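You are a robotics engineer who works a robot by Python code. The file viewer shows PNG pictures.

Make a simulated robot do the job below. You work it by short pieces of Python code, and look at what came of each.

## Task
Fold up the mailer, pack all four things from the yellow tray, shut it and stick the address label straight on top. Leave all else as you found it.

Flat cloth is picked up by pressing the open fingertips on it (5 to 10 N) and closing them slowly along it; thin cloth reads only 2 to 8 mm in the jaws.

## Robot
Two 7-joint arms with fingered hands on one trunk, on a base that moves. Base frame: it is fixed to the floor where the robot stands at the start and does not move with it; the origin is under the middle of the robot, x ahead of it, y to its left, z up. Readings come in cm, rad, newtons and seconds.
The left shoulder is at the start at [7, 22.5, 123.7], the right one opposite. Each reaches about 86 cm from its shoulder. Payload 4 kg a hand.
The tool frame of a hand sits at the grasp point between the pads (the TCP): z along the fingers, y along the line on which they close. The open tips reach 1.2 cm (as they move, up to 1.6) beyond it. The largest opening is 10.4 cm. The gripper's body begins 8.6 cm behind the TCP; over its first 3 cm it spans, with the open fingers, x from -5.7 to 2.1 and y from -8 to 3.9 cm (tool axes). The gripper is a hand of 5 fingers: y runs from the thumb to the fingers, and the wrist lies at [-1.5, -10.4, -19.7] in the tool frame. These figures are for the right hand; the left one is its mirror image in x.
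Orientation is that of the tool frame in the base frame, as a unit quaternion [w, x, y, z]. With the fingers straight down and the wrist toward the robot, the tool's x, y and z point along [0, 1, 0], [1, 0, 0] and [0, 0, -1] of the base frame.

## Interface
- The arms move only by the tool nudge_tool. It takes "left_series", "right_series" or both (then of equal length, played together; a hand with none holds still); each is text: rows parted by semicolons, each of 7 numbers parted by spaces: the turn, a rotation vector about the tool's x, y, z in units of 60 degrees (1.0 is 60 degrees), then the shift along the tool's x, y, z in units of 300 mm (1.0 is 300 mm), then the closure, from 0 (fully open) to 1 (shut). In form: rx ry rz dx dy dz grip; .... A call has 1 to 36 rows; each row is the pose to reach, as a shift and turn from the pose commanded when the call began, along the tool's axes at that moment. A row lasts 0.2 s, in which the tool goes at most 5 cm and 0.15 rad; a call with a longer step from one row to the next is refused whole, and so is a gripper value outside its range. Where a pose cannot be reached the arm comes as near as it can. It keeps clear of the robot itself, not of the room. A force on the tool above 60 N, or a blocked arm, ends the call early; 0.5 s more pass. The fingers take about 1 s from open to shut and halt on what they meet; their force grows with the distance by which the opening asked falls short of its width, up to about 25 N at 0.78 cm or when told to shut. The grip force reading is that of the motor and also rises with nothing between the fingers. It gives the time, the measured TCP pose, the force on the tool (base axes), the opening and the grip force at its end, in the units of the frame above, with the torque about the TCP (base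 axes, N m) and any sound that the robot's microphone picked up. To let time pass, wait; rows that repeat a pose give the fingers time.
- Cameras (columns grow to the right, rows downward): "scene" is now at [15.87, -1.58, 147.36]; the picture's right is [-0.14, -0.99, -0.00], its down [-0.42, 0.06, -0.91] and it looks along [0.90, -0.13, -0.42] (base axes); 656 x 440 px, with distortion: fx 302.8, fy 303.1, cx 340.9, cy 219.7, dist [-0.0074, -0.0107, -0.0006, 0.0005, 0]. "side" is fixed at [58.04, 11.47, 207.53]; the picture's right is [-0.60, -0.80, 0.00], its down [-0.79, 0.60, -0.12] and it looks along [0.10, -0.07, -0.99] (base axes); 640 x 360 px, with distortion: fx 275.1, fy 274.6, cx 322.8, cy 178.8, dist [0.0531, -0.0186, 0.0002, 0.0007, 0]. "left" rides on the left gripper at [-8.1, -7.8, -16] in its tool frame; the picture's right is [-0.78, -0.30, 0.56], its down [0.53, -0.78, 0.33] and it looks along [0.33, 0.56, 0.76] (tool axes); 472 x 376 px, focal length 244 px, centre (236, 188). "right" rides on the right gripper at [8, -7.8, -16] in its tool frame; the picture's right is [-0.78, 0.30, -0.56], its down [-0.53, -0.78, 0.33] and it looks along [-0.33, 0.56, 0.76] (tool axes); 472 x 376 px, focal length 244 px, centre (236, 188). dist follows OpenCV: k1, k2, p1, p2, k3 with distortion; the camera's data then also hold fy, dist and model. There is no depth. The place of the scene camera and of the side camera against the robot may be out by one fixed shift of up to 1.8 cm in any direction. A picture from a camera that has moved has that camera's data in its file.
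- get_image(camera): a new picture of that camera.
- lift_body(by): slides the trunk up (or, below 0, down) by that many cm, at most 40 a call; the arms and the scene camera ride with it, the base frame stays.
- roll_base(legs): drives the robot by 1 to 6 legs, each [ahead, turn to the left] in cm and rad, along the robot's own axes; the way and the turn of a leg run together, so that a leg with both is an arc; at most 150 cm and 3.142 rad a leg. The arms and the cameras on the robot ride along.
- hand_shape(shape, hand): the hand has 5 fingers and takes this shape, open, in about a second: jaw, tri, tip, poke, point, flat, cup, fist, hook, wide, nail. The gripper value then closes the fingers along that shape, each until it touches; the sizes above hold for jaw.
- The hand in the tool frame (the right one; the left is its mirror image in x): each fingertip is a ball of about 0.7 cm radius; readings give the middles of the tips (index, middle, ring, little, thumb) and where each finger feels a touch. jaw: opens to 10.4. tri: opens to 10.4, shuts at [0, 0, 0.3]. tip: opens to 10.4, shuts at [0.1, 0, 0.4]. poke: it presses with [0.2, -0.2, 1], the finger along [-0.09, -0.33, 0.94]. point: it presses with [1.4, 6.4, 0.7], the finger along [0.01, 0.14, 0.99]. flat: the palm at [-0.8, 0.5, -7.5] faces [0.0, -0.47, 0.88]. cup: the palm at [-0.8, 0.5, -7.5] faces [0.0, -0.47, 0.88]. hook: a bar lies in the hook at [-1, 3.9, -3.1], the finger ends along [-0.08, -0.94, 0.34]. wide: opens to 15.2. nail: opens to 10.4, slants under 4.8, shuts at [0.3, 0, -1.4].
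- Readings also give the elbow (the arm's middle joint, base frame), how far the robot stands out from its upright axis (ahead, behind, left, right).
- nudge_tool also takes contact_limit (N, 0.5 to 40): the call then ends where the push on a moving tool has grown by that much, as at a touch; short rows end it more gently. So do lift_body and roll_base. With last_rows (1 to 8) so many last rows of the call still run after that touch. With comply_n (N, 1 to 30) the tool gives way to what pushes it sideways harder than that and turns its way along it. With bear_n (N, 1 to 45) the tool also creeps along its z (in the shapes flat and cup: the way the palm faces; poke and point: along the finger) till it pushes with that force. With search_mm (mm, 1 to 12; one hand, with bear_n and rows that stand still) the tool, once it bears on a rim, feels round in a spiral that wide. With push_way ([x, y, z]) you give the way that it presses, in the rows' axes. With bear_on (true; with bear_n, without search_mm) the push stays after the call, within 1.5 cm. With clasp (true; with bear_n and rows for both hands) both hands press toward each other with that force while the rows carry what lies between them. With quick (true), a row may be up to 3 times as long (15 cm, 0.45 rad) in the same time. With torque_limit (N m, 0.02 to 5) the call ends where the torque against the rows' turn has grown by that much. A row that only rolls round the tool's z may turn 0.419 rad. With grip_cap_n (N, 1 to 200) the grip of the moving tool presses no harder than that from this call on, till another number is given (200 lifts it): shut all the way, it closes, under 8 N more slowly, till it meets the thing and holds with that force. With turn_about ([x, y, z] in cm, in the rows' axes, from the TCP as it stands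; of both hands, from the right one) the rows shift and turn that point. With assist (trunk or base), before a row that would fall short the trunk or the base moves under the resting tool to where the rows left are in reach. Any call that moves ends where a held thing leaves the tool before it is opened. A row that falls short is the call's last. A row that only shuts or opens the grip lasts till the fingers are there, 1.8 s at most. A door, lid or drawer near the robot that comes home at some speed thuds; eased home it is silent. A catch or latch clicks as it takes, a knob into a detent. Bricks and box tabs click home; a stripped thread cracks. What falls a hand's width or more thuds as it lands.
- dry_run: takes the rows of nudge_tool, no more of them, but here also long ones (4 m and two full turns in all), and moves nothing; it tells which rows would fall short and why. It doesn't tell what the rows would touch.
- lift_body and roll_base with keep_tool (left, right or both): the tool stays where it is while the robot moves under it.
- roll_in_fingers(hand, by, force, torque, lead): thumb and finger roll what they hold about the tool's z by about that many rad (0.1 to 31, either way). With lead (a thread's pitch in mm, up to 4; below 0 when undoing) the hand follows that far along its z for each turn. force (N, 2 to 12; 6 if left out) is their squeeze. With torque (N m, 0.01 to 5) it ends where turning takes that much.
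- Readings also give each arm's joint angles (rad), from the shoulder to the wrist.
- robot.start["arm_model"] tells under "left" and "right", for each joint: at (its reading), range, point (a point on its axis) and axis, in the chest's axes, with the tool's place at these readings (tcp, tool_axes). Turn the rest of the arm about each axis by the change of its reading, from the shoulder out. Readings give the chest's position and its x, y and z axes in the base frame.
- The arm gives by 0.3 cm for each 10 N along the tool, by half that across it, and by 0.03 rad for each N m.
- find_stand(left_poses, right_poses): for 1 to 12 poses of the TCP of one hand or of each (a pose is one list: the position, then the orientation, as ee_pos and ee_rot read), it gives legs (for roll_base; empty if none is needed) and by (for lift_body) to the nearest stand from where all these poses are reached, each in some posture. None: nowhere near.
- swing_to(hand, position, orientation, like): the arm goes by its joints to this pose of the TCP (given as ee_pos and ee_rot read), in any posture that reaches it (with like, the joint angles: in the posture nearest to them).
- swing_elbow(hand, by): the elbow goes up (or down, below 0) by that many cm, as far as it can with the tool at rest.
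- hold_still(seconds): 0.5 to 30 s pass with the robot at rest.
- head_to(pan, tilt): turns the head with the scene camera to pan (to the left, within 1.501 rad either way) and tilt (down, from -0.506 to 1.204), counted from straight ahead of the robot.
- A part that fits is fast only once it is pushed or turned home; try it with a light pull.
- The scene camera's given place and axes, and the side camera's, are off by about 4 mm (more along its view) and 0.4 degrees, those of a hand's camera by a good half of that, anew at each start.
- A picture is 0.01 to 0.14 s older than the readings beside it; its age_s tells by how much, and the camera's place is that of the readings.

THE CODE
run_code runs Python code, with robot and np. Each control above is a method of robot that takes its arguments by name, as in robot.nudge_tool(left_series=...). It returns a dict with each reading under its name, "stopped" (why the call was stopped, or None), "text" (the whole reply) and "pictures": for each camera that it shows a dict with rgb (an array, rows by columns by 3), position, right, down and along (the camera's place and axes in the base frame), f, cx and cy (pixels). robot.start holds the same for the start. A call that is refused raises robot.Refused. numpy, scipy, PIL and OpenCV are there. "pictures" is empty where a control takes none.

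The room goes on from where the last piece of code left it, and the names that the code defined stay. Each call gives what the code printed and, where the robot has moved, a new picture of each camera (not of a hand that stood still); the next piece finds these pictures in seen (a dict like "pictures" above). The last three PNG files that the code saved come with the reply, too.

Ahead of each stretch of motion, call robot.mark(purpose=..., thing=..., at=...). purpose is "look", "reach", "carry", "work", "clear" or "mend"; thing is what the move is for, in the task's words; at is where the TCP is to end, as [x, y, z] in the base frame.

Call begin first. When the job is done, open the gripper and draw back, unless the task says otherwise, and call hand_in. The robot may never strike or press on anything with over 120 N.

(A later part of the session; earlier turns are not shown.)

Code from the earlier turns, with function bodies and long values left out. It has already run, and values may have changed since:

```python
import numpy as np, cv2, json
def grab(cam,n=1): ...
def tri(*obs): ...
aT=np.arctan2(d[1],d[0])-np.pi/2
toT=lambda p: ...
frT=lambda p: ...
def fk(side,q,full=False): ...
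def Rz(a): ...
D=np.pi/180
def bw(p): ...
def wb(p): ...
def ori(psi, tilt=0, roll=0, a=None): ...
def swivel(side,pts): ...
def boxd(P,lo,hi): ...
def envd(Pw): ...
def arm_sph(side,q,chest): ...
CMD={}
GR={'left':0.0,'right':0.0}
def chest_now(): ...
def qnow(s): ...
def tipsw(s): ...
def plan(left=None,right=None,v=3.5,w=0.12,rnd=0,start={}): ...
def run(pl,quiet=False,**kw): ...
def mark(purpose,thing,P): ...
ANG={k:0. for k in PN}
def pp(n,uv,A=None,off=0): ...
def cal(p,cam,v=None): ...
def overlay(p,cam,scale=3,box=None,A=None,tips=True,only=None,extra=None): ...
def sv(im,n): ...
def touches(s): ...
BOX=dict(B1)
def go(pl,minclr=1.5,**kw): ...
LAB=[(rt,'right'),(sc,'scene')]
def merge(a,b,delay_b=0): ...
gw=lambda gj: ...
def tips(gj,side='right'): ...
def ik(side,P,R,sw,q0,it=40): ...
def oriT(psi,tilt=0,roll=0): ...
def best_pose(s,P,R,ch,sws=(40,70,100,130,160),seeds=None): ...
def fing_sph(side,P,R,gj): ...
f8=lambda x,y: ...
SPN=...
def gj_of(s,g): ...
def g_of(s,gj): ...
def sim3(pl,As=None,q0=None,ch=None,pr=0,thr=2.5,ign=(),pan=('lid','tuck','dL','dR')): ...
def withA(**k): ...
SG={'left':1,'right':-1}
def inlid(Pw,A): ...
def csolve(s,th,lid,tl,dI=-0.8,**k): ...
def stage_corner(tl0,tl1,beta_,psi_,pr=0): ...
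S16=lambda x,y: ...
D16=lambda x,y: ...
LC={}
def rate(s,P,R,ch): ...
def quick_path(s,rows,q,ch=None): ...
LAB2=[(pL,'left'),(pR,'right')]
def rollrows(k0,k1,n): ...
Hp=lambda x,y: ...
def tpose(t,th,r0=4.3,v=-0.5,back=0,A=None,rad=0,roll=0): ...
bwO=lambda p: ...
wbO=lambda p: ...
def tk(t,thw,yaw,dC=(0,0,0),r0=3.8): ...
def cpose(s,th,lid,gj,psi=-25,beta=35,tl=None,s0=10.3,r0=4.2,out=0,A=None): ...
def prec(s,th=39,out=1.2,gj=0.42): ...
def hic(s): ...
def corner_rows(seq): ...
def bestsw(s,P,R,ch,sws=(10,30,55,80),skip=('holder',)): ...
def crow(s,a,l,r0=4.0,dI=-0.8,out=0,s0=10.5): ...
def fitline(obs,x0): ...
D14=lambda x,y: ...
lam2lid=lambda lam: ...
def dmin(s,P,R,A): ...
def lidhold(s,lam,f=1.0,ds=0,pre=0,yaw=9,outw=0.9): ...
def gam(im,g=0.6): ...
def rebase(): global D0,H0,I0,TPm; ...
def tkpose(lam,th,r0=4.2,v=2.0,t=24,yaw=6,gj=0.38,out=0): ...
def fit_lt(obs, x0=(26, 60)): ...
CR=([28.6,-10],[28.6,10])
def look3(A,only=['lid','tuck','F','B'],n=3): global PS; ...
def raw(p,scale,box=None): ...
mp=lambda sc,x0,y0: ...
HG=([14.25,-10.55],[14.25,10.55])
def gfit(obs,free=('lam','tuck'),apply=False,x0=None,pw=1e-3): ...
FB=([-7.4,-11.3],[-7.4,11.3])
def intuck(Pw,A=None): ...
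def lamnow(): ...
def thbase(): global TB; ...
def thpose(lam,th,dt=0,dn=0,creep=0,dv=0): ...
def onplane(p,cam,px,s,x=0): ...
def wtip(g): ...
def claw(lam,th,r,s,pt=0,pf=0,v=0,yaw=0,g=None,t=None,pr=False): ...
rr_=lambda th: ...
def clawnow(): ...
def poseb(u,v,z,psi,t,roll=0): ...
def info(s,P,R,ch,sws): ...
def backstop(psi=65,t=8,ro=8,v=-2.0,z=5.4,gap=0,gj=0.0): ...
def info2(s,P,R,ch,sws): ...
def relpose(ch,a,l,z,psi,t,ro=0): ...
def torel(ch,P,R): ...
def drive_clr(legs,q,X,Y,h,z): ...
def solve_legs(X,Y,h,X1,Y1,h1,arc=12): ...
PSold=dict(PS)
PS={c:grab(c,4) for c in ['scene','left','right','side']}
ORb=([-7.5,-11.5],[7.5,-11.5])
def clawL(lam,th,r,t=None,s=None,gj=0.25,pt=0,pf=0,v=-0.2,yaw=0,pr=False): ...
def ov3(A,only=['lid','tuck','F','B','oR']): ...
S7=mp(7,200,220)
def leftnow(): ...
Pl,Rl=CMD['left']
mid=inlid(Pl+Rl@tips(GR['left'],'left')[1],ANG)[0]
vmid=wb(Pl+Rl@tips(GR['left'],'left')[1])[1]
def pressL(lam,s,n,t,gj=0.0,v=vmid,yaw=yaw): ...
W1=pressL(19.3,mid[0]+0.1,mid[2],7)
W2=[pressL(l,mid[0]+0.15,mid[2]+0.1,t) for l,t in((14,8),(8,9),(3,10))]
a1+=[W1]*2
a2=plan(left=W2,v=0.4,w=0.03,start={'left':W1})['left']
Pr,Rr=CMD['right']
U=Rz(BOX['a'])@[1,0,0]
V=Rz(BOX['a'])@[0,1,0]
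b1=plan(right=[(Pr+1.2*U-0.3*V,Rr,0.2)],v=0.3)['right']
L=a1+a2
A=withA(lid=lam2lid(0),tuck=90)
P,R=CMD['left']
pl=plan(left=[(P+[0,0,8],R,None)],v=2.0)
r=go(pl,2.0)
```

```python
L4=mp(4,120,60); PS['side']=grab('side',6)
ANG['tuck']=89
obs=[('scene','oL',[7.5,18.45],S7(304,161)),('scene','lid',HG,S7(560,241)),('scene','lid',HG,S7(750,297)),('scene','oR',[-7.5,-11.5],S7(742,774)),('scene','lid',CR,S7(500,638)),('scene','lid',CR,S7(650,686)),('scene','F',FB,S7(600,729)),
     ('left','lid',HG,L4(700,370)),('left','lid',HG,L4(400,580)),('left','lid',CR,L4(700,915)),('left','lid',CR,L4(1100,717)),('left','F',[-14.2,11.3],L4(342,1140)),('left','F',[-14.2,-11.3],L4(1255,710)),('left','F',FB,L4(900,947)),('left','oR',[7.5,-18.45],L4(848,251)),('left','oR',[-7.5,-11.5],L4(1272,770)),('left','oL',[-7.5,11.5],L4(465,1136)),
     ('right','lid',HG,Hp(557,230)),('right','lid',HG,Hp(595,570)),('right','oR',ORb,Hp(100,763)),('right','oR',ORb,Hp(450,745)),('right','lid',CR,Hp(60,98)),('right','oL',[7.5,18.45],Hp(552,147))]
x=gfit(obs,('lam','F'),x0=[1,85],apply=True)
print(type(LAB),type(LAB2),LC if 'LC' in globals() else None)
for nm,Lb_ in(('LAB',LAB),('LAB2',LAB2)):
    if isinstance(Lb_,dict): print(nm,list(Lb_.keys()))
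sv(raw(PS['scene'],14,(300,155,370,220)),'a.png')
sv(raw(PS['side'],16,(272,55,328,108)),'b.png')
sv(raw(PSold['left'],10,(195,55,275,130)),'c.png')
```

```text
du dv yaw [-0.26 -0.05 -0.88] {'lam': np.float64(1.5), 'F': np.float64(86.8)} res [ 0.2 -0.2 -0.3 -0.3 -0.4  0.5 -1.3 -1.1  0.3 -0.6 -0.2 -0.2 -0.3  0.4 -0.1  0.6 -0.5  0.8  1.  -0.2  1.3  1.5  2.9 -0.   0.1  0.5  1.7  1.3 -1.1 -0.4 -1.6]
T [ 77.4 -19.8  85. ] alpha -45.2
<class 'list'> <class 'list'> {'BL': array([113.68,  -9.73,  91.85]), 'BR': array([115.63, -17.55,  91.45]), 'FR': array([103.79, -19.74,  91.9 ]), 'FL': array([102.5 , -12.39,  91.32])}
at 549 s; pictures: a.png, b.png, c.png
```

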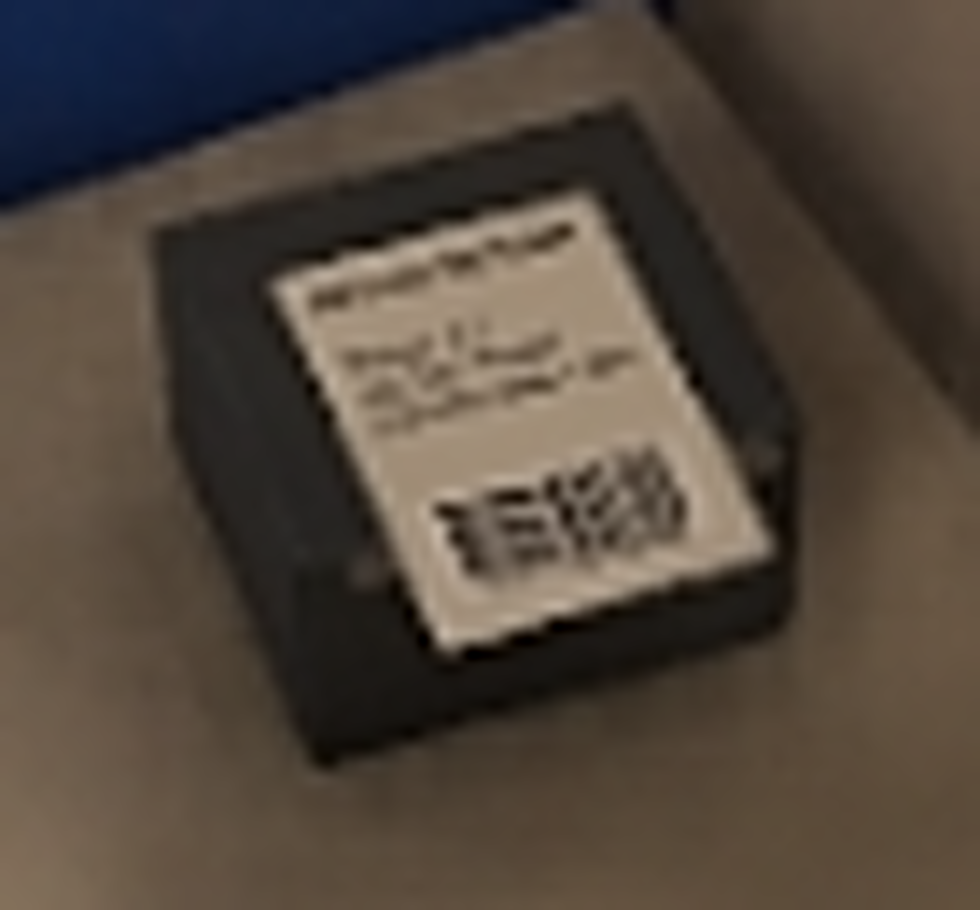

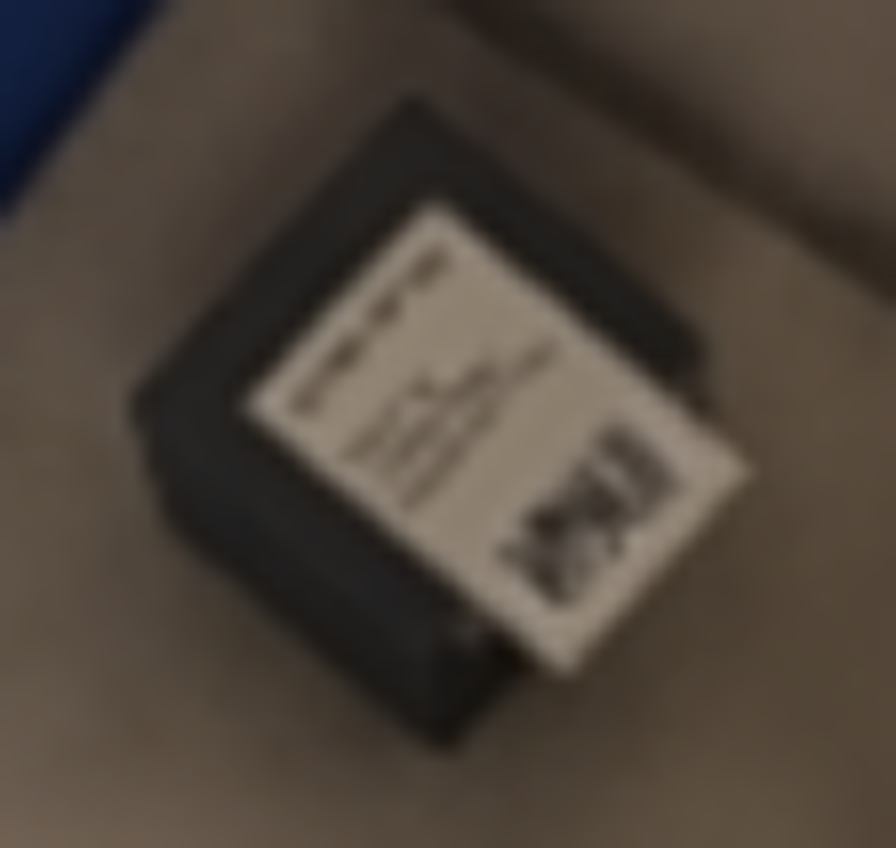

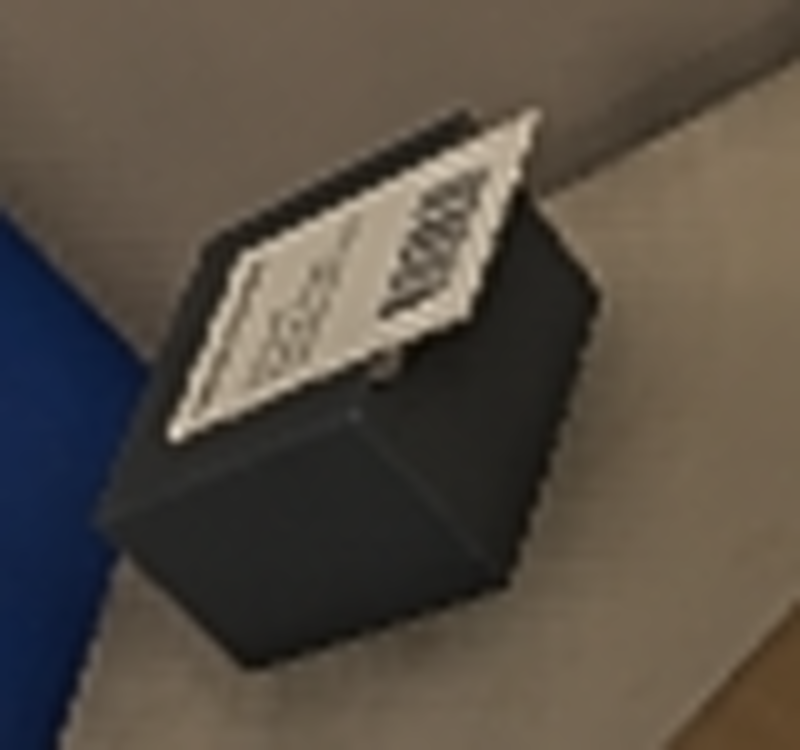

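```python
m1=mp(14,300,155); m2=mp(16,272,55); m3=mp(10,195,55)
views=[(cal(PS['scene'],'scene'),m1),(cal(PS['side'],'side'),m2),(cal(PSold['left'],'left'),m3)]
pts={'BL':[(268,278),(240,408),(168,443)],'BR':[(590,186),(433,197),(243,252)],'FR':[(777,552),(757,470),(543,108)],'FL':[(447,660),(567,682),(473,320)],
     'dBL':[(150,228),(128,402),(97,522)],'dBR':[(628,97),(412,90),(208,245)],'dFR':[(803,425),(708,355),(467,107)],'dFL':[(290,565),None,(352,410)],'bFL':[(318,770),(447,755),(510,585)],'bFR':[(793,625),None,(602,300)],'bar':[(362,572),(462,628),(380,372)]}
LP={}
for k,v in pts.items():
    X,res=tri(*[(p,m(*x)) for (p,m),x in zip(views,v) if x]); LP[k]=X; print(k,toT(X).round(2),[r.tolist() for r in res])
c=np.mean([toT(LP[k]) for k in('BL','BR','FR','FL')],0); ax=toT(LP['BL'])+toT(LP['BR'])-toT(LP['FL'])-toT(LP['FR']); lat=toT(LP['BL'])-toT(LP['BR'])+toT(LP['FL'])-toT(LP['FR'])
print(c.round(2),'L',np.linalg.norm(ax)/2,'W',np.linalg.norm(lat)/2,'ang',np.arctan2(ax[1],ax[0])/D,np.arctan2(lat[1],lat[0])/D-90)
print([ (type(x), x[0] if isinstance(x,tuple) and isinstance(x[0],str) else None) for x in LAB],[type(x) for x in LAB2])
```

```text
BL [104.17 -45.66  92.42] [[0.1, -0.7], [-0.2, 0.4], [0.5, -0.0]]
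BR [103.27 -53.49  92.45] [[0.4, -0.6], [-0.4, 0.4], [0.6, -0.2]]
FR [ 91.63 -52.    92.43] [[0.5, -0.4], [-0.6, 0.3], [0.6, -0.4]]
FL [ 92.6  -44.37  92.15] [[-0.1, -0.5], [-0.4, 0.1], [1.0, -0.4]]
dBL [106.92 -44.07  92.2 ] [[0.4, -0.6], [-0.4, 0.5], [0.4, -0.1]]
dBR [105.68 -55.79  92.13] [[0.5, -0.6], [-0.6, 0.5], [0.6, -0.3]]
dFR [ 94.55 -54.08  92.51] [[-0.1, -0.4], [-0.4, 0.0], [0.8, -0.4]]
dFL [ 96.07 -42.3   92.64] [[-0.3, -0.3], [0.5, -0.1]]
bFL [ 96.22 -42.78  85.12] [[0.3, -0.8], [-0.4, 0.4], [0.7, -0.2]]
bFR [ 95.08 -54.35  84.89] [[-0.3, -0.5], [0.6, -0.1]]
bar [ 95.65 -43.91  92.27] [[0.1, -1.0], [-0.2, 0.4], [0.8, -0.1]]
[ 97.92 -48.88  92.36] L 11.689635563866135 W 7.789167975912822 ang -6.841783604685166 -6.893237835536027
[(<class 'tuple'>, None), (<class 'tuple'>, None)] [<class 'tuple'>, <class 'tuple'>, <class 'tuple'>, <class 'tuple'>]
at 549 s; pictures: none, as the robot has not moved
```

```python
LA=-6.9; Lax=Rz(aT+LA*D)@[1,0,0]; Llat=Rz(aT+LA*D)@[0,1,0]; Lc=frT([97.92,-48.88,92.3]); Lfront=Lc-5.85*Lax
def pickpose(back=0,up=0,t=60,g=0.72,dep=1.35):
    R=oriT(LA,t); return Lfront+(dep-back)*Lax-0.25*Llat+[0,0,up]-R@[0,0,0.35],R,g
def placepose(u=-4.3,z=10.0,t=60,g=1.0,v=-0.25,yaw=0): return bw([u,v,z]),ori(yaw,t,0),g
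DZ=18.0
ch=chest_now(); chL=(ch[0]-[0,0,DZ],ch[1]); up=np.array([0,0,DZ])
Pre=pickpose(7,1.0); Pk=pickpose()
def armarm(q,ch):
    o={}
    for s in q:
        C,rr=arm_sph(s,q[s],ch); p_,r_=fk(s,q[s]); C2,r2=fing_sph(s,ch[1]@p_+ch[0],ch[1]@r_,0.3); o[s]=(np.vstack([C,C2]),np.r_[rr,r2])
    a,b=o['left'],o['right']; dd=np.linalg.norm(a[0][:,None]-b[0][None],axis=2)-a[1][:,None]-b[1][None]; j,k=np.unravel_index(dd.argmin(),dd.shape); return round(dd.min(),1),SPN[j],SPN[k]
Pl,Rl=CMD['left']; Pr,Rr=CMD['right']
for park in [((66,-36,121),20,35),((62,-38,122),20,45),((56,-36,108),30,50),((52,-36,100),30,55)]:
    Pp=frT(park[0]); Rp=oriT(park[1],park[2])
    b=plan(right=[(Pr+[0,0,10],Rr,None),(Pp+up,Rp,gw(0.5))],v=4,rnd=3); a=plan(left=[(Pl+[0,0,4],Rl,None),(Pre[0]+up,Pre[1],Pre[2])],v=3.5,rnd=3)
    pl=merge(b,a,5); print('PARK',park,len(pl['left']))
    q=sim3(pl,ANG,pan=('lid',)); print(armarm(q,ch))
    pl2=plan(left=[Pk],v=1.5,start={'left':Pre}); n=len(pl2['left']); pl2['right']=[(Pp,Rp,gw(0.5))]*n
    q2=sim3(pl2,ANG,q0=q,ch=chL,pan=('lid',),ign=(('holder','*'),)); print(armarm(q2,chL))
```

```text
PARK ((66, -36, 121), 20, 35) 18
right 18 rows {'wall': (-1.1, 14, 'ua5'), 'walls': (1.5, 0, 'I'), 'table': (5.3, 0, 'T'), 'lid': (2.0, 0, 'I')} jm (0.1, 4, 17) e 0.000 dq 0.15 sw 31 [ 0.78  0.24 -0.54  2.42  0.75 -1.47  0.35]
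left 18 rows {'wall': (5.9, 17, 'cam'), 'board': (5.3, 10, 'ua5'), 'walls': (5.5, 4, 'T'), 'lid': (5.4, 0, 'T')} jm (0.24, 4, 6) e 0.000 dq 0.18 sw 38 [ 0.6   0.01 -1.11  1.16 -1.17 -1.46  1.7 ]
 hand-hand (6.9, 1, 'I', 'Ik')
(np.float64(16.9), 'fa4', 'T')
left 7 rows {'wall': (5.0, 6, 'cam'), 'walls': (0.9, 2, 'fa2'), 'table': (3.3, 6, 'fa6'), 'lid': (0.7, 0, 'fa1')} jm (0.39, 2, 6) e 0.001 dq 0.05 sw 43 [ 0.71 -0.01 -1.08  0.9  -1.14 -1.31  1.84]
right 7 rows {'wall': (-1.1, 0, 'ua5')} jm (0.1, 4, 6) e 0.000 dq 0.00 sw 31 [ 0.78  0.24 -0.54  2.42  0.75 -1.47  0.35]
 hand-hand (17.3, 6, 'fa2', 'T')
(np.float64(17.0), 'fa3', 'T')
PARK ((62, -38, 122), 20, 45) 18
right 18 rows {'wall': (-4.0, 17, 'ua5'), 'walls': (1.5, 0, 'I'), 'table': (5.4, 0, 'T'), 'lid': (2.0, 0, 'I')} jm (0.01, 4, 17) e 0.051 dq 0.16 sw 34 [ 0.66  0.43 -0.42  2.5   0.87 -1.21  0.31]
left 18 rows {'wall': (5.9, 17, 'cam'), 'board': (5.3, 10, 'ua5'), 'walls': (5.5, 4, 'T'), 'lid': (5.4, 0, 'T')} jm (0.24, 4, 6) e 0.000 dq 0.18 sw 38 [ 0.6   0.01 -1.11  1.16 -1.17 -1.46  1.7 ]
 hand-hand (6.9, 1, 'I', 'Ip')
(np.float64(18.1), 'fa4', 'T')
left 7 rows {'wall': (5.0, 6, 'cam'), 'walls': (0.9, 2, 'fa2'), 'table': (3.3, 6, 'fa6'), 'lid': (0.7, 0, 'fa1')} jm (0.39, 2, 6) e 0.001 dq 0.05 sw 43 [ 0.71 -0.01 -1.08  0.9  -1.14 -1.31  1.84]
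right 7 rows {'wall': (-4.0, 6, 'ua5')} jm (0.01, 4, 6) e 0.051 dq 0.00 sw 34 [ 0.66  0.43 -0.42  2.5   0.87 -1.21  0.31]
 hand-hand (18.7, 0, 'fa4', 'T')
(np.float64(18.9), 'fa3', 'T')
PARK ((56, -36, 108), 30, 50) 18
right 18 rows {'wall': (-5.7, 10, 'ua5'), 'walls': (1.5, 0, 'I'), 'table': (5.3, 0, 'T'), 'lid': (2.0, 0, 'I')} jm (0.01, 4, 17) e 0.020 dq 0.29 sw 32 [-0.17  0.52 -0.25  2.5   1.27 -0.74 -0.61]
left 18 rows {'wall': (5.9, 17, 'cam'), 'board': (5.3, 10, 'ua5'), 'walls': (5.5, 4, 'T'), 'lid': (5.4, 0, 'T')} jm (0.24, 4, 6) e 0.000 dq 0.18 sw 38 [ 0.6   0.01 -1.11  1.16 -1.17 -1.46  1.7 ]
 hand-hand (6.2, 9, 'cam', 'I')
(np.float64(7.2), 'fa4', 'T')
left 7 rows {'wall': (5.0, 6, 'cam'), 'walls': (0.9, 2, 'fa2'), 'table': (3.3, 6, 'fa6'), 'lid': (0.7, 0, 'fa1')} jm (0.39, 2, 6) e 0.001 dq 0.05 sw 43 [ 0.71 -0.01 -1.08  0.9  -1.14 -1.31  1.84]
right 7 rows {'wall': (2.8, 0, 'ua5')} jm (0.01, 4, 6) e 0.020 dq 0.01 sw 31 [-0.17  0.5  -0.25  2.5   1.27 -0.75 -0.62]
 hand-hand (8.2, 0, 'fa4', 'T')
(np.float64(10.9), 'fa2', 'I')
PARK ((52, -36, 100), 30, 55) 18
right 18 rows {'wall': (-8.1, 17, 'ua5'), 'walls': (1.5, 0, 'I'), 'table': (5.4, 0, 'T'), 'lid': (2.0, 0, 'I')} jm (0.15, 4, 17) e 0.001 dq 0.25 sw 87 [ 0.16  1.16 -1.12  2.37  0.89  0.29 -0.29]
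left 18 rows {'wall': (5.9, 17, 'cam'), 'board': (5.3, 10, 'ua5'), 'walls': (5.5, 4, 'T'), 'lid': (5.4, 0, 'T')} jm (0.24, 4, 6) e 0.000 dq 0.18 sw 38 [ 0.6   0.01 -1.11  1.16 -1.17 -1.46  1.7 ]
 hand-hand (4.7, 14, 'fa6', 'M')
(np.float64(5.9), 'fa4', 'R')
left 7 rows {'wall': (5.0, 6, 'cam'), 'walls': (0.9, 2, 'fa2'), 'table': (3.3, 6, 'fa6'), 'lid': (0.7, 0, 'fa1')} jm (0.39, 2, 6) e 0.001 dq 0.05 sw 43 [ 0.71 -0.01 -1.08  0.9  -1.14 -1.31  1.84]
right 7 rows {'wall': (-8.1, 6, 'ua5')} jm (0.15, 4, 6) e 0.000 dq 0.00 sw 87 [ 0.16  1.16 -1.12  2.37  0.89  0.29 -0.29]
 hand-hand (6.2, 0, 'fa4', 'R')
(np.float64(9.6), 'fa3', 'M')
at 549 s; pictures: none, as the robot has not moved
```

```python
def jpath(s,q0,q1,ch,g,n=14):
    o=[]
    for f in np.linspace(0,1,n):
        q=q0+(q1-q0)*f; p_,r_=fk(s,q); o.append((q,ch[1]@p_+ch[0],ch[1]@r_))
    return o
def envall(s,q,ch,gj=0.3,A=None):
    C,rr=arm_sph(s,q,ch); p_,r_=fk(s,q); C2,r2=fing_sph(s,ch[1]@p_+ch[0],ch[1]@r_,gj); C=np.vstack([C,C2]); rr=np.r_[rr,r2]; rr[20]=-9
    d=envd(C); d['box']=boxd((C-BOX['c'])@Rz(BOX['a']),[-8,-11.7,0],[7.6,11.7,7.3]); d['table']=boxd(toT(C),[56.5,-62,80],[116,79,85.0])
    return {k:(round(float((v-rr).min()),1),SPN[int((v-rr).argmin())]) for k,v in d.items() if (v-rr).min()<8}
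for park in [((74,-27,120),25,30),((78,-30,122),25,30),((76,-24,124),35,30)]:
    Pp=frT(park[0]); Rp=oriT(park[1],park[2])
    b=plan(right=[(Pr+[0,0,10]+1.0*U,Rr,None),(Pp+up,Rp,gw(0.5))],v=4,rnd=3); print('PARK',park)
    q=sim3(b,ANG,pan=('lid',)); print(' low',envall('right',q['right'],chL))
    for sw in (75,90):
        qq=[x for x in best_pose('left',Pre[0]+up,Pre[1],ch,sws=(sw,))][0][3]
        jp=jpath('left',qnow('left'),qq,ch,0)
        print('  sw',sw,qq.round(2),'swing min armarm',min(armarm({'left':x[0],'right':q['right']},ch) for x in jp),'low',envall('left',qq,chL))
        pl2=plan(left=[Pk],v=1.5,start={'left':Pre}); n=len(pl2['left']); pl2['right']=[(Pp,Rp,gw(0.5))]*n
        if park[0][0]==78: 
            for x in jp[::2]: print('     ',toT(x[1]).round(0),envall('left',x[0],ch))
            q2=sim3(pl2,ANG,q0={'left':qq,'right':q['right']},ch=chL,pan=('lid',),ign=(('holder','*'),)); print('   ',armarm(q2,chL))
```

```text
PARK ((74, -27, 120), 25, 30)
right 14 rows {'wall': (5.5, 9, 'ua5'), 'walls': (1.6, 0, 'I'), 'table': (5.3, 0, 'T'), 'lid': (2.2, 0, 'I')} jm (0.34, 2, 13) e 0.000 dq 0.12 sw 30 [ 0.88 -0.06 -0.74  2.09  0.6  -1.46  0.29]
 hand-hand (7.0, 0, 'I', 'Ik')
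 low {'wall': (6.0, 'ua5')}
  sw 75 [ 0.93  0.07 -1.67  1.16 -0.63 -1.74  1.92] swing min armarm (np.float64(10.1), 'fa1', 'T') low {'wall': (5.9, 'cam'), 'holder': (3.8, 'M'), 'box': (3.3, 'fa3'), 'table': (3.8, 'T')}
  sw 90 [ 1.06  0.04 -1.9   1.16 -0.39 -1.81  2.05] swing min armarm (np.float64(6.8), 'fa0', 'T') low {'wall': (5.9, 'cam'), 'holder': (3.8, 'M'), 'box': (4.6, 'fa3'), 'table': (3.8, 'T')}
PARK ((78, -30, 122), 25, 30)
right 14 rows {'wall': (4.5, 13, 'ua5'), 'walls': (1.6, 0, 'I'), 'table': (5.4, 0, 'T'), 'lid': (2.2, 0, 'I')} jm (0.36, 2, 13) e 0.000 dq 0.12 sw 31 [ 0.98 -0.04 -0.68  1.93  0.7  -1.39  0.22]
 hand-hand (7.0, 0, 'I', 'Ik')
 low {'wall': (4.5, 'ua5')}
  sw 75 [ 0.93  0.07 -1.67  1.16 -0.63 -1.74  1.92] swing min armarm (np.float64(13.3), 'fa6', 'ua5') low {'wall': (5.9, 'cam'), 'holder': (3.8, 'M'), 'box': (3.3, 'fa3'), 'table': (3.8, 'T')}
      [ 74. -17.  99.] {'box': (5.3, 'T')}
      [ 78. -20.  97.] {'board': (7.8, 'fa1'), 'box': (2.3, 'T')}
      [ 81. -24.  95.] {'board': (6.3, 'ua5'), 'box': (0.5, 'T'), 'table': (7.8, 'T')}
      [ 83. -29.  95.] {'board': (6.5, 'ua5'), 'box': (0.2, 'T'), 'table': (7.5, 'T')}
      [ 85. -34.  97.] {'holder': (7.7, 'I'), 'box': (4.2, 'T')}
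      [ 86. -40. 101.] {}
      [ 87. -45. 108.] {}
left 7 rows {'wall': (5.0, 6, 'cam'), 'walls': (2.2, 6, 'fa4'), 'table': (3.3, 6, 'fa6'), 'lid': (2.8, 6, 'fa3')} jm (0.28, 6, 0) e 0.001 dq 0.05 sw 79 [ 0.96  0.04 -1.65  0.9  -0.61 -1.53  2.02]
right 7 rows {'wall': (4.5, 6, 'ua5')} jm (0.36, 2, 6) e 0.000 dq 0.00 sw 31 [ 0.98 -0.04 -0.68  1.93  0.7  -1.39  0.22]
 hand-hand (13.2, 6, 'fa1', 'T')
    (np.float64(12.6), 'fa1', 'T')
  sw 90 [ 1.06  0.04 -1.9   1.16 -0.39 -1.81  2.05] swing min armarm (np.float64(10.9), 'fa0', 'T') low {'wall': (5.9, 'cam'), 'holder': (3.8, 'M'), 'box': (4.6, 'fa3'), 'table': (3.8, 'T')}
      [ 74. -17.  99.] {'box': (5.3, 'T')}
      [ 77. -20.  96.] {'board': (7.9, 'fa1'), 'box': (1.7, 'T')}
      [ 79. -24.  94.] {'board': (6.4, 'ua5'), 'box': (-0.6, 'T'), 'table': (6.7, 'T')}
      [ 81. -29.  93.] {'board': (7.4, 'ua5'), 'box': (-0.8, 'T'), 'table': (6.0, 'T')}
      [ 83. -34.  95.] {'holder': (7.4, 'I'), 'box': (2.0, 'T'), 'table': (7.4, 'T')}
      [ 85. -40. 100.] {}
      [ 86. -45. 107.] {}
left 7 rows {'wall': (5.0, 6, 'cam'), 'walls': (2.8, 6, 'fa4'), 'table': (3.3, 6, 'fa6'), 'lid': (3.4, 6, 'fa4')} jm (0.21, 6, 0) e 0.001 dq 0.05 sw 94 [ 1.07  0.02 -1.89  0.9  -0.37 -1.58  2.12]
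right 7 rows {'wall': (4.5, 6, 'ua5')} jm (0.36, 2, 6) e 0.000 dq 0.00 sw 31 [ 0.98 -0.04 -0.68  1.93  0.7  -1.39  0.22]
 hand-hand (10.9, 6, 'fa1', 'T')
    (np.float64(10.2), 'fa0', 'T')
PARK ((76, -24, 124), 35, 30)
right 15 rows {'wall': (5.7, 9, 'ua5'), 'walls': (1.6, 0, 'I'), 'table': (5.4, 0, 'T'), 'lid': (2.2, 0, 'I')} jm (0.27, 2, 14) e 0.000 dq 0.11 sw 31 [ 1.02 -0.13 -0.7   1.92  0.8  -1.41  0.18]
 hand-hand (7.0, 0, 'I', 'Ik')
 low {'wall': (6.7, 'ua5')}
  sw 75 [ 0.93  0.07 -1.67  1.16 -0.63 -1.74  1.92] swing min armarm (np.float64(12.2), 'fa6', 'ua5') low {'wall': (5.9, 'cam'), 'holder': (3.8, 'M'), 'box': (3.3, 'fa3'), 'table': (3.8, 'T')}
  sw 90 [ 1.06  0.04 -1.9   1.16 -0.39 -1.81  2.05] swing min armarm (np.float64(8.5), 'ua5', 'T') low {'wall': (5.9, 'cam'), 'holder': (3.8, 'M'), 'box': (4.6, 'fa3'), 'table': (3.8, 'T')}
at 549 s; pictures: none, as the robot has not moved
```

```python
def swof(s,q): return swivel(s,fk(s,q,True)[2])/D
Pe=Pre[0]+up; Re=Pre[1]
def ypose(psiT,t): return oriT(psiT,t)
psi0=(BOX['a']-aT)/D-2
variants={'direct':[(Pl+[0,0,4],Rl,None),(Pe,Re,0.72)],
 'move-then-tilt':[(Pl+[0,0,4],Rl,None),(Pe+[0,0,-6]-8*Lax,ypose(-10,15),None),(Pe,Re,0.72)],
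 'move-yawlate':[(Pl+[0,0,4],Rl,None),(Pe+[0,0,-4]-3*Lax,ypose(-45,25),None),(Pe,Re,0.72)],
 'yaw-first':[(Pl+[0,0,6]+6*Lax,ypose(-5,15),None),(Pe,Re,0.72)],
 'tilt-first':[(Pl+[0,0,8]+8*Lax-6*Llat,ypose(-40,55),None),(Pe,Re,0.72)],
 'far':[(Pl+[0,0,8]+16*Lax-8*Llat,ypose(-15,40),None),(Pe,Re,0.72)]}
for k,wp in variants.items():
    a=plan(left=wp,v=3.5,rnd=3); q,inf=quick_path('left',a['left'],qnow('left')); print(k,len(a['left']),inf,q.round(2))
# carry
def peel(t=60):
    P0,R,_=pickpose(t=t); far=Lc+5.85*Lax; r_=np.linalg.norm((far-P0)[:2])
    return [(P0+Lax*r_*(1-np.cos(a*D))+[0,0,r_*np.sin(a*D)],R,1.0) for a in(10,20,30)]
for sw in (60,80,100):
    q0=best_pose('left',*Pk[:2],chL,sws=(sw,))[0][3]
    for tp in (45,60):
        pe=peel(); wp=pe+[(pe[-1][0]+[0,0,7]-4*Lax,pe[-1][1],1.0),placepose(-4,19,tp),placepose(-3.3,12.5,tp),placepose(-4.3,9.6,tp)]
        a=plan(left=wp,v=3,rnd=2,start={'left':Pk}); q,inf=quick_path('left',a['left'],q0,chL); print('sw',sw,'t',tp,inf,q.round(2),envall('left',q,chL,1.0))
```

```text
direct 13 (np.float64(5.3), np.float64(0.81), np.float64(0.24), np.float64(0.0), 38, 38) [ 0.6   0.01 -1.11  1.16 -1.17 -1.46  1.7 ]
move-then-tilt 18 (np.float64(5.5), np.float64(0.81), np.float64(0.23), np.float64(0.0), 39, 54) [ 0.73  0.06 -1.35  1.16 -0.95 -1.59  1.77]
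move-yawlate 19 (np.float64(5.9), np.float64(0.81), np.float64(0.24), np.float64(0.0), 39, 39) [ 0.6   0.02 -1.13  1.16 -1.16 -1.46  1.7 ]
yaw-first 17 (np.float64(5.2), np.float64(0.85), np.float64(0.27), np.float64(0.0), 47, 49) [ 0.69  0.05 -1.28  1.16 -1.01 -1.55  1.75]
tilt-first 15 (np.float64(5.9), np.float64(0.79), np.float64(0.34), np.float64(0.0), 23, 23) [ 0.48 -0.06 -0.89  1.16 -1.38 -1.32  1.65]
far 14 (np.float64(5.2), np.float64(0.83), np.float64(0.34), np.float64(0.0), 38, 38) [ 0.59  0.01 -1.11  1.16 -1.17 -1.46  1.7 ]
sw 60 t 45 (np.float64(-4.4), np.float64(1.02), np.float64(0.01), np.float64(0.066), 58, 117) [ 0.01  1.36 -1.17  2.36 -1.24 -1.05  2.07] {'board': (2.7, 'fa2'), 'box': (0.8, 'T')}
sw 60 t 60 (np.float64(-4.6), np.float64(1.26), np.float64(0.04), np.float64(0.001), 58, 128) [ 0.38  1.26 -1.67  2.18 -1.54 -1.35  2.26] {'board': (0.2, 'ua5'), 'box': (0.5, 'Tip'), 'table': (5.4, 'fa6')}
sw 80 t 45 (np.float64(-1.8), np.float64(1.02), np.float64(0.01), np.float64(0.066), 79, 117) [ 0.01  1.36 -1.17  2.36 -1.23 -1.05  2.07] {'board': (2.7, 'fa2'), 'box': (0.8, 'T')}
sw 80 t 60 (np.float64(-1.7), np.float64(1.36), np.float64(0.04), np.float64(0.001), 79, 139) [ 0.85  1.2  -2.22  2.19 -1.47 -1.52  2.27] {'board': (-1.7, 'fa0'), 'box': (0.5, 'Tip'), 'table': (5.4, 'fa6')}
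sw 100 t 45 (np.float64(-0.8), np.float64(1.02), np.float64(0.01), np.float64(0.066), 93, 117) [ 0.01  1.36 -1.17  2.36 -1.23 -1.05  2.07] {'board': (2.7, 'fa2'), 'box': (0.8, 'T')}
sw 100 t 60 (np.float64(-2.5), np.float64(1.47), np.float64(0.01), np.float64(0.001), 99, 149) [ 1.1   1.09 -2.53  2.19 -1.39 -1.68  2.29] {'board': (-2.5, 'fa0'), 'box': (0.5, 'Tip'), 'table': (5.4, 'fa6')}
at 549 s; pictures: none, as the robot has not moved
```

```python
for dz in (18,12):
  chH=(chL[0]+[0,0,dz],chL[1])
  for sw in (55,75):
    q0=best_pose('left',*Pk[:2],chL,sws=(sw,))[0][3]
    pe=peel(); a=plan(left=pe,v=2,start={'left':Pk}); q1,inf=quick_path('left',a['left'],q0,chL)
    st=(pe[-1][0]+[0,0,dz],pe[-1][1],1.0)
    for tp,(u1,z1),(u2,z2) in ((35,(-1,19),(-2.5,14)),(45,(-1.8,17),(-3.5,12)),(60,(-3.3,14),(-4.3,9.6))):
        wp=[placepose(u1,z1+5,tp),placepose(u1,z1,tp),placepose(u2,z2,tp)]
        a=plan(left=wp,v=3,rnd=2,start={'left':st}); q,inf=quick_path('left',a['left'],q1,chH); print('dz',dz,'sw',sw,'t',tp,[float(x) for x in inf],q.round(2),envall('left',q,chH,1.0))
for t in (35,45,60): print(t,'\n',info2('left',*placepose(-3.5,11.5,t)[:2],ch,(0,20,40,60,80,100,120)))
```

```text
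dz 18 sw 55 t 35 [6.4, 0.94, 0.24, 0.001, 55.0, 111.0] [ 0.25  1.12 -1.44  1.99 -1.15 -0.95  2.12] {'board': (7.2, 'fa2'), 'box': (5.3, 'T')}
dz 18 sw 55 t 45 [5.9, 1.08, 0.37, 0.001, 55.0, 121.0] [ 0.25  1.03 -1.55  1.81 -1.43 -1.14  2.35] {'board': (5.9, 'fa2'), 'box': (3.2, 'T')}
dz 18 sw 55 t 60 [4.9, 1.34, 0.44, 0.001, 55.0, 131.0] [ 0.25  0.85 -1.67  1.47 -1.65 -1.45  2.56] {'board': (4.9, 'fa2'), 'box': (0.6, 'Tip'), 'table': (5.4, 'fa6')}
dz 18 sw 75 t 35 [6.4, 1.05, 0.24, 0.001, 75.0, 123.0] [ 0.67  1.1  -1.94  1.99 -1.09 -1.13  2.22] {'board': (7.3, 'fa2'), 'box': (5.3, 'T')}
dz 18 sw 75 t 45 [5.4, 1.24, 0.37, 0.001, 75.0, 136.0] [ 0.62  0.99 -2.04  1.81 -1.29 -1.35  2.39] {'board': (5.4, 'fa2'), 'box': (3.2, 'T')}
dz 18 sw 75 t 60 [4.4, 1.54, 0.34, 0.001, 75.0, 148.0] [ 0.52  0.79 -2.1   1.47 -1.43 -1.66  2.57] {'board': (4.5, 'fa1'), 'box': (0.6, 'Tip'), 'table': (5.4, 'fa6')}
dz 12 sw 55 t 35 [2.0, 0.94, 0.07, 0.0, 55.0, 110.0] [ 0.26  1.24 -1.38  2.2  -1.03 -0.95  2.  ] {'board': (5.8, 'fa2'), 'box': (5.2, 'T')}
dz 12 sw 55 t 45 [1.6, 1.06, 0.2, 0.001, 55.0, 119.0] [ 0.25  1.16 -1.5   2.03 -1.36 -1.11  2.23] {'board': (4.6, 'fa2'), 'box': (3.2, 'T')}
dz 12 sw 55 t 60 [1.2, 1.31, 0.43, 0.001, 55.0, 129.0] [ 0.26  1.   -1.63  1.74 -1.63 -1.41  2.45] {'board': (2.9, 'fa1'), 'box': (0.5, 'Tip'), 'table': (5.4, 'fa6')}
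dz 12 sw 75 t 35 [5.8, 1.01, 0.07, 0.001, 75.0, 119.0] [ 0.72  1.23 -1.9   2.2  -1.01 -1.09  2.1 ] {'board': (5.8, 'fa2'), 'box': (5.3, 'T')}
dz 12 sw 75 t 45 [3.8, 1.17, 0.2, 0.001, 75.0, 131.0] [ 0.67  1.13 -2.01  2.03 -1.27 -1.3   2.28] {'board': (3.8, 'fa1'), 'box': (3.2, 'T')}
dz 12 sw 75 t 60 [1.6, 1.5, 0.39, 0.001, 75.0, 145.0] [ 0.6   0.94 -2.1   1.74 -1.46 -1.62  2.45] {'board': (1.6, 'fa0'), 'box': (0.6, 'Tip'), 'table': (5.4, 'fa6')}
35 
    sw0 13.0bo [-0.5  -0.26  0.43  1.91  1.33 -0.68 -1.52]
   sw20 13.0bo [-0.59  0.01  0.21  1.91  1.43 -0.39 -1.41]
   sw40 12.6bo [-0.62  0.28 -0.    1.91  1.49 -0.1  -1.28]
   sw60 11.4bo [-0.58  0.56 -0.23  1.91 -1.48 -0.2   1.88]
   sw80 9.8bo [-0.45  0.81 -0.52  1.91 -1.4  -0.49  1.99]
   sw100 7.9bo [-0.14  1.02 -0.99  1.91 -1.3  -0.77  2.1 ]
   sw120 6.2bo [ 0.4   1.08 -1.68  1.91 -1.18 -1.05  2.22]
45 
    sw0 11.6bo [-0.48 -0.29  0.5   1.79  1.72 -0.77 -1.91]
   sw20 11.6bo [-0.58 -0.04  0.26  1.79  2.05 -0.5  -2.05]
   sw40 11.6bo [-0.61  0.22  0.03  1.79  2.75 -0.3  -2.58]
   sw60 10.7bo [-0.59  0.48 -0.21  1.79 -2.47 -0.35  2.81]
   sw80 9.3bo [-0.48  0.73 -0.5   1.79 -1.93 -0.57  2.44]
   sw100 7.7bo [-0.22  0.93 -0.92  1.79 -1.65 -0.85  2.35]
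   sw120 5.9bo [ 0.22  1.02 -1.52  1.79 -1.44 -1.13  2.35]
60 
    sw0 7.3ta [-0.41 -0.28  0.57  1.55  2.11 -1.01 -2.29]
   sw20 7.3ta [-0.51 -0.06  0.29  1.55  2.49 -0.82 -2.5 ]
   sw40 7.3ta [-0.55  0.17  0.04  1.55  2.97 -0.72 -2.83]
   sw60 7.3ta [-0.52  0.4  -0.23  1.55 -2.79 -0.74  3.08]
   sw80 7.3ta [-0.42  0.62 -0.53  1.55 -2.35 -0.88  2.79]
   sw100 6.9bo [-0.21  0.8  -0.93  1.55 -2.01 -1.09  2.62]
   sw120 5.4bo [ 0.12  0.89 -1.43  1.55 -1.73 -1.33  2.54]
at 549 s; pictures: none, as the robot has not moved
```

```python
for psi,t,bk,dn in [(-10,15,8,6),(0,5,8,8),(-7,5,6,10),(5,10,10,8),(-7,20,4,8)]:
    a=plan(left=[(Pl+[0,0,3],Rl,None),(Pe+[0,0,-dn]-bk*Lax,ypose(psi,t),None),(Pe,Re,0.72)],v=3.8,w=0.14,rnd=3); q,inf=quick_path('left',a['left'],qnow('left')); print(psi,t,bk,dn,len(a['left']),[float(x) for x in inf],q.round(2),envall('left',q,chL,0.72))
Pp=frT((76,-26,121)); Rp=oriT(25,25)
b=plan(right=[(Pr+[0,0,10]+1.0*U,Rr,None),(Pp,Rp,gw(0.5))],v=4,rnd=3); q=sim3(b,ANG,pan=('lid',))
qr=q['right']
for dz in np.linspace(0,18,7):
    c_=(ch[0]-[0,0,dz],ch[1]); qr,e=ik('right',c_[1].T@(Pp-c_[0]),c_[1].T@Rp,None,qr); print(dz,round(swof('right',qr)),envall('right',qr,c_))
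```

```text
-10 15 8 6 16 [5.3, 0.81, 0.26, 0.0, 39.0, 53.0] [ 0.73  0.06 -1.35  1.16 -0.95 -1.59  1.77] {'wall': (5.9, 'cam'), 'holder': (3.2, 'M'), 'box': (1.5, 'fa2'), 'table': (4.3, 'fa6')}
0 5 8 8 17 [4.8, 0.81, 0.26, 0.0, 37.0, 59.0] [ 0.78  0.07 -1.43  1.16 -0.87 -1.63  1.8 ] {'wall': (5.9, 'cam'), 'holder': (3.2, 'M'), 'box': (2.0, 'fa2'), 'table': (4.3, 'fa6')}
-7 5 6 10 17 [5.6, 0.81, 0.27, 0.0, 41.0, 57.0] [ 0.77  0.07 -1.41  1.16 -0.9  -1.62  1.79] {'wall': (5.9, 'cam'), 'holder': (3.2, 'M'), 'box': (1.9, 'fa2'), 'table': (4.3, 'fa6')}
5 10 10 8 17 [4.2, 0.81, 0.25, 0.0, 33.0, 57.0] [ 0.76  0.07 -1.4   1.16 -0.9  -1.62  1.79] {'wall': (5.9, 'cam'), 'holder': (3.2, 'M'), 'box': (1.8, 'fa2'), 'table': (4.3, 'fa6')}
-7 20 4 8 15 [5.4, 0.82, 0.27, 0.0, 39.0, 51.0] [ 0.71  0.06 -1.31  1.16 -0.98 -1.57  1.76] {'wall': (5.9, 'cam'), 'holder': (3.2, 'M'), 'box': (1.4, 'fa2'), 'table': (4.3, 'fa6')}
right 10 rows {'walls': (1.6, 0, 'I'), 'table': (5.3, 0, 'T'), 'lid': (2.2, 0, 'I')} jm (0.39, 2, 0) e 0.001 dq 0.13 sw 28 [ 0.58  0.03 -0.91  1.94  0.43 -1.14  0.14]
 hand-hand (6.9, 4, 'Ip', 'I')
0.0 28 {'wall': (7.8, 'ua5')}
3.0 28 {'wall': (7.7, 'ua5')}
6.0 28 {'wall': (7.7, 'ua5')}
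9.0 28 {'wall': (7.8, 'ua5')}
12.0 28 {'wall': (7.9, 'ua5')}
15.0 28 {}
18.0 29 {}
at 549 s; pictures: none, as the robot has not moved
```

```python
Pre=pickpose(6.5,2.2); Pe=Pre[0]+up
Pp=frT((76,-26,122)); Rp=oriT(25,28)
b=plan(right=[(Pr+[0,0,10]+1.0*U,Rr,None),(Pp+up,Rp,gw(0.3))],v=4.4,w=0.14,rnd=3)
def fullsim(pl,q0=None,ch=None,st=1):
    ch=ch or chest_now(); q={s:np.array((q0 or {}).get(s,qnow(s))) for s in SG}; best=(99,)
    for i in range(len(next(iter(pl.values())))):
        for s in pl:
            P,R,g=pl[s][i]; q[s],e=ik(s,ch[1].T@(P-ch[0]),ch[1].T@R,None,q[s])
        x=armarm(q,ch)
        if x[0]<best[0]: best=x+(i,)
    print(' arm-arm',best); return q
for via in [(-7,5,6,12),(-7,12,6,12),(-7,25,6,10)]:
  psi,t,bk,dn=via
  a=plan(left=[(Pl+[0,0,2],Rl,None),(Pe+[0,0,-dn]-bk*Lax,ypose(psi,t),None),(Pe,Re,0.72)],v=3.8,w=0.14,rnd=3)
  for dl in (7,10):
    pl=merge(b,a,dl); print(via,dl,len(pl['left'])); q=fullsim(pl)
  q=sim3(pl,ANG,pan=('lid',)); print(envall('left',q['left'],chL,0.72),envall('right',q['right'],chL))
```

```text
(-7, 5, 6, 12) 7 24
 arm-arm (np.float64(8.1), 'Ip', 'I', 3)
(-7, 5, 6, 12) 10 27
 arm-arm (np.float64(8.1), 'Ip', 'I', 3)
right 27 rows {'walls': (1.7, 0, 'I'), 'table': (5.6, 0, 'T'), 'lid': (2.2, 0, 'I')} jm (0.27, 2, 12) e 0.000 dq 0.14 sw 31 [ 0.97 -0.13 -0.73  1.98  0.61 -1.5   0.3 ]
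left 27 rows {'wall': (5.7, 19, 'cam'), 'board': (5.6, 13, 'ua5'), 'walls': (5.5, 9, 'T'), 'lid': (5.4, 0, 'T')} jm (0.3, 4, 10) e 0.000 dq 0.19 sw 58 [ 0.78  0.08 -1.39  1.19 -0.89 -1.62  1.77]
 hand-hand (7.2, 0, 'I', 'Ik')
{'wall': (5.8, 'cam'), 'holder': (3.6, 'M'), 'box': (2.5, 'fa2'), 'table': (5.5, 'fa6')} {'wall': (7.1, 'ua5')}
(-7, 12, 6, 12) 7 23
 arm-arm (np.float64(8.1), 'Ip', 'I', 3)
(-7, 12, 6, 12) 10 26
 arm-arm (np.float64(8.1), 'Ip', 'I', 3)
right 26 rows {'walls': (1.7, 0, 'I'), 'table': (5.6, 0, 'T'), 'lid': (2.2, 0, 'I')} jm (0.27, 2, 12) e 0.000 dq 0.14 sw 31 [ 0.97 -0.13 -0.73  1.98  0.61 -1.5   0.3 ]
left 26 rows {'wall': (5.8, 19, 'cam'), 'board': (5.5, 13, 'ua5'), 'walls': (5.5, 9, 'T'), 'lid': (5.4, 0, 'T')} jm (0.3, 4, 10) e 0.000 dq 0.19 sw 54 [ 0.75  0.07 -1.34  1.19 -0.94 -1.59  1.75]
 hand-hand (7.2, 0, 'I', 'Ik')
{'wall': (5.8, 'cam'), 'holder': (3.6, 'M'), 'box': (2.2, 'fa2'), 'table': (5.5, 'fa6')} {'wall': (7.1, 'ua5')}
(-7, 25, 6, 10) 7 22
 arm-arm (np.float64(8.1), 'Ip', 'I', 3)
(-7, 25, 6, 10) 10 25
 arm-arm (np.float64(8.1), 'Ip', 'I', 3)
right 25 rows {'walls': (1.7, 0, 'I'), 'table': (5.6, 0, 'T'), 'lid': (2.2, 0, 'I')} jm (0.27, 2, 12) e 0.000 dq 0.14 sw 31 [ 0.97 -0.13 -0.73  1.98  0.61 -1.5   0.3 ]
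left 25 rows {'wall': (5.8, 24, 'cam'), 'board': (5.4, 14, 'ua5'), 'walls': (5.5, 9, 'T'), 'lid': (5.4, 0, 'T')} jm (0.29, 4, 10) e 0.001 dq 0.17 sw 49 [ 0.7   0.06 -1.26  1.19 -1.01 -1.55  1.72]
 hand-hand (7.2, 0, 'I', 'Ik')
{'wall': (5.8, 'cam'), 'holder': (3.6, 'M'), 'box': (1.7, 'fa2'), 'table': (5.5, 'fa6')} {'wall': (7.1, 'ua5')}
at 549 s; pictures: none, as the robot has not moved
```

```python
a=plan(left=[(Pl+[0,0,2],Rl,None),(Pe+[0,0,-12]-6*Lax,ypose(-7,7),None),(Pe,Re,0.72)],v=3.8,w=0.14,rnd=3)
pl=merge(b,a,6); q=fullsim(pl)
mark('reach','address label',Pre[0])
r=go(pl,2.0)
ch=chest_now(); chL=(ch[0]-[0,0,DZ],ch[1])
print({s:envall(s,qnow(s),chL,0.72) for s in SG},armarm({s:qnow(s) for s in SG},ch))
PS={c:grab(c,3) for c in ['scene','left','right']}
LQ=[np.array([LP[k] for k in('FL','FR','BR','BL')])]
sv(overlay(PS['left'],'left',2.5,None,only=[],extra=LQ),'b.png')
sv(overlay(PS['right'],'right',2.5,None,only=['lid'],extra=LQ),'c.png')
```

```text
arm-arm (np.float64(8.1), 'Ip', 'I', 3)
 pred right 23 rows clr (6.1, 'wall', 7) jm (0.27, 2, 12) ikerr 0.000 sw 31
 pred left 23 rows clr (5.6, 'board', 9) jm (0.3, 4, 6) ikerr 0.000 sw 57
 dry: every row is in reach
t 554.0 stopped: None chest z 144.31
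   left joints allow a turn about the tool's z of : [2.094, -0.698]
   right joints allow a turn about the tool's z of : [1.047, -3.491]
  left box [ 27.08 -12.99  26.85] err [0.08 0.1  0.01] rot 0.000 F [1.07 0.31 0.4 ] w 3.14 gf 5.0 sw 58 clr 5.5 wall q [ 0.79  0.07 -1.39  1.16 -0.85 -1.59  1.77]
  right box [ 3.55 -5.31 55.  ] err [0.15 0.08 0.  ] rot 0.006 F [-0.09  0.4   0.4 ] w 7.31 gf 0.0 sw 51 clr 0.1 wall q [ 1.18  0.07 -0.94  1.98  0.76 -1.29  0.54]
{'left': {'wall': (5.5, 'cam'), 'holder': (2.4, 'M'), 'box': (2.6, 'fa2'), 'table': (5.3, 'fa6')}, 'right': {'wall': (0.1, 'ua5')}} (np.float64(14.3), 'fa1', 'T')
at 554 s; pictures: scene, right, left, side, b.png, c.png
```

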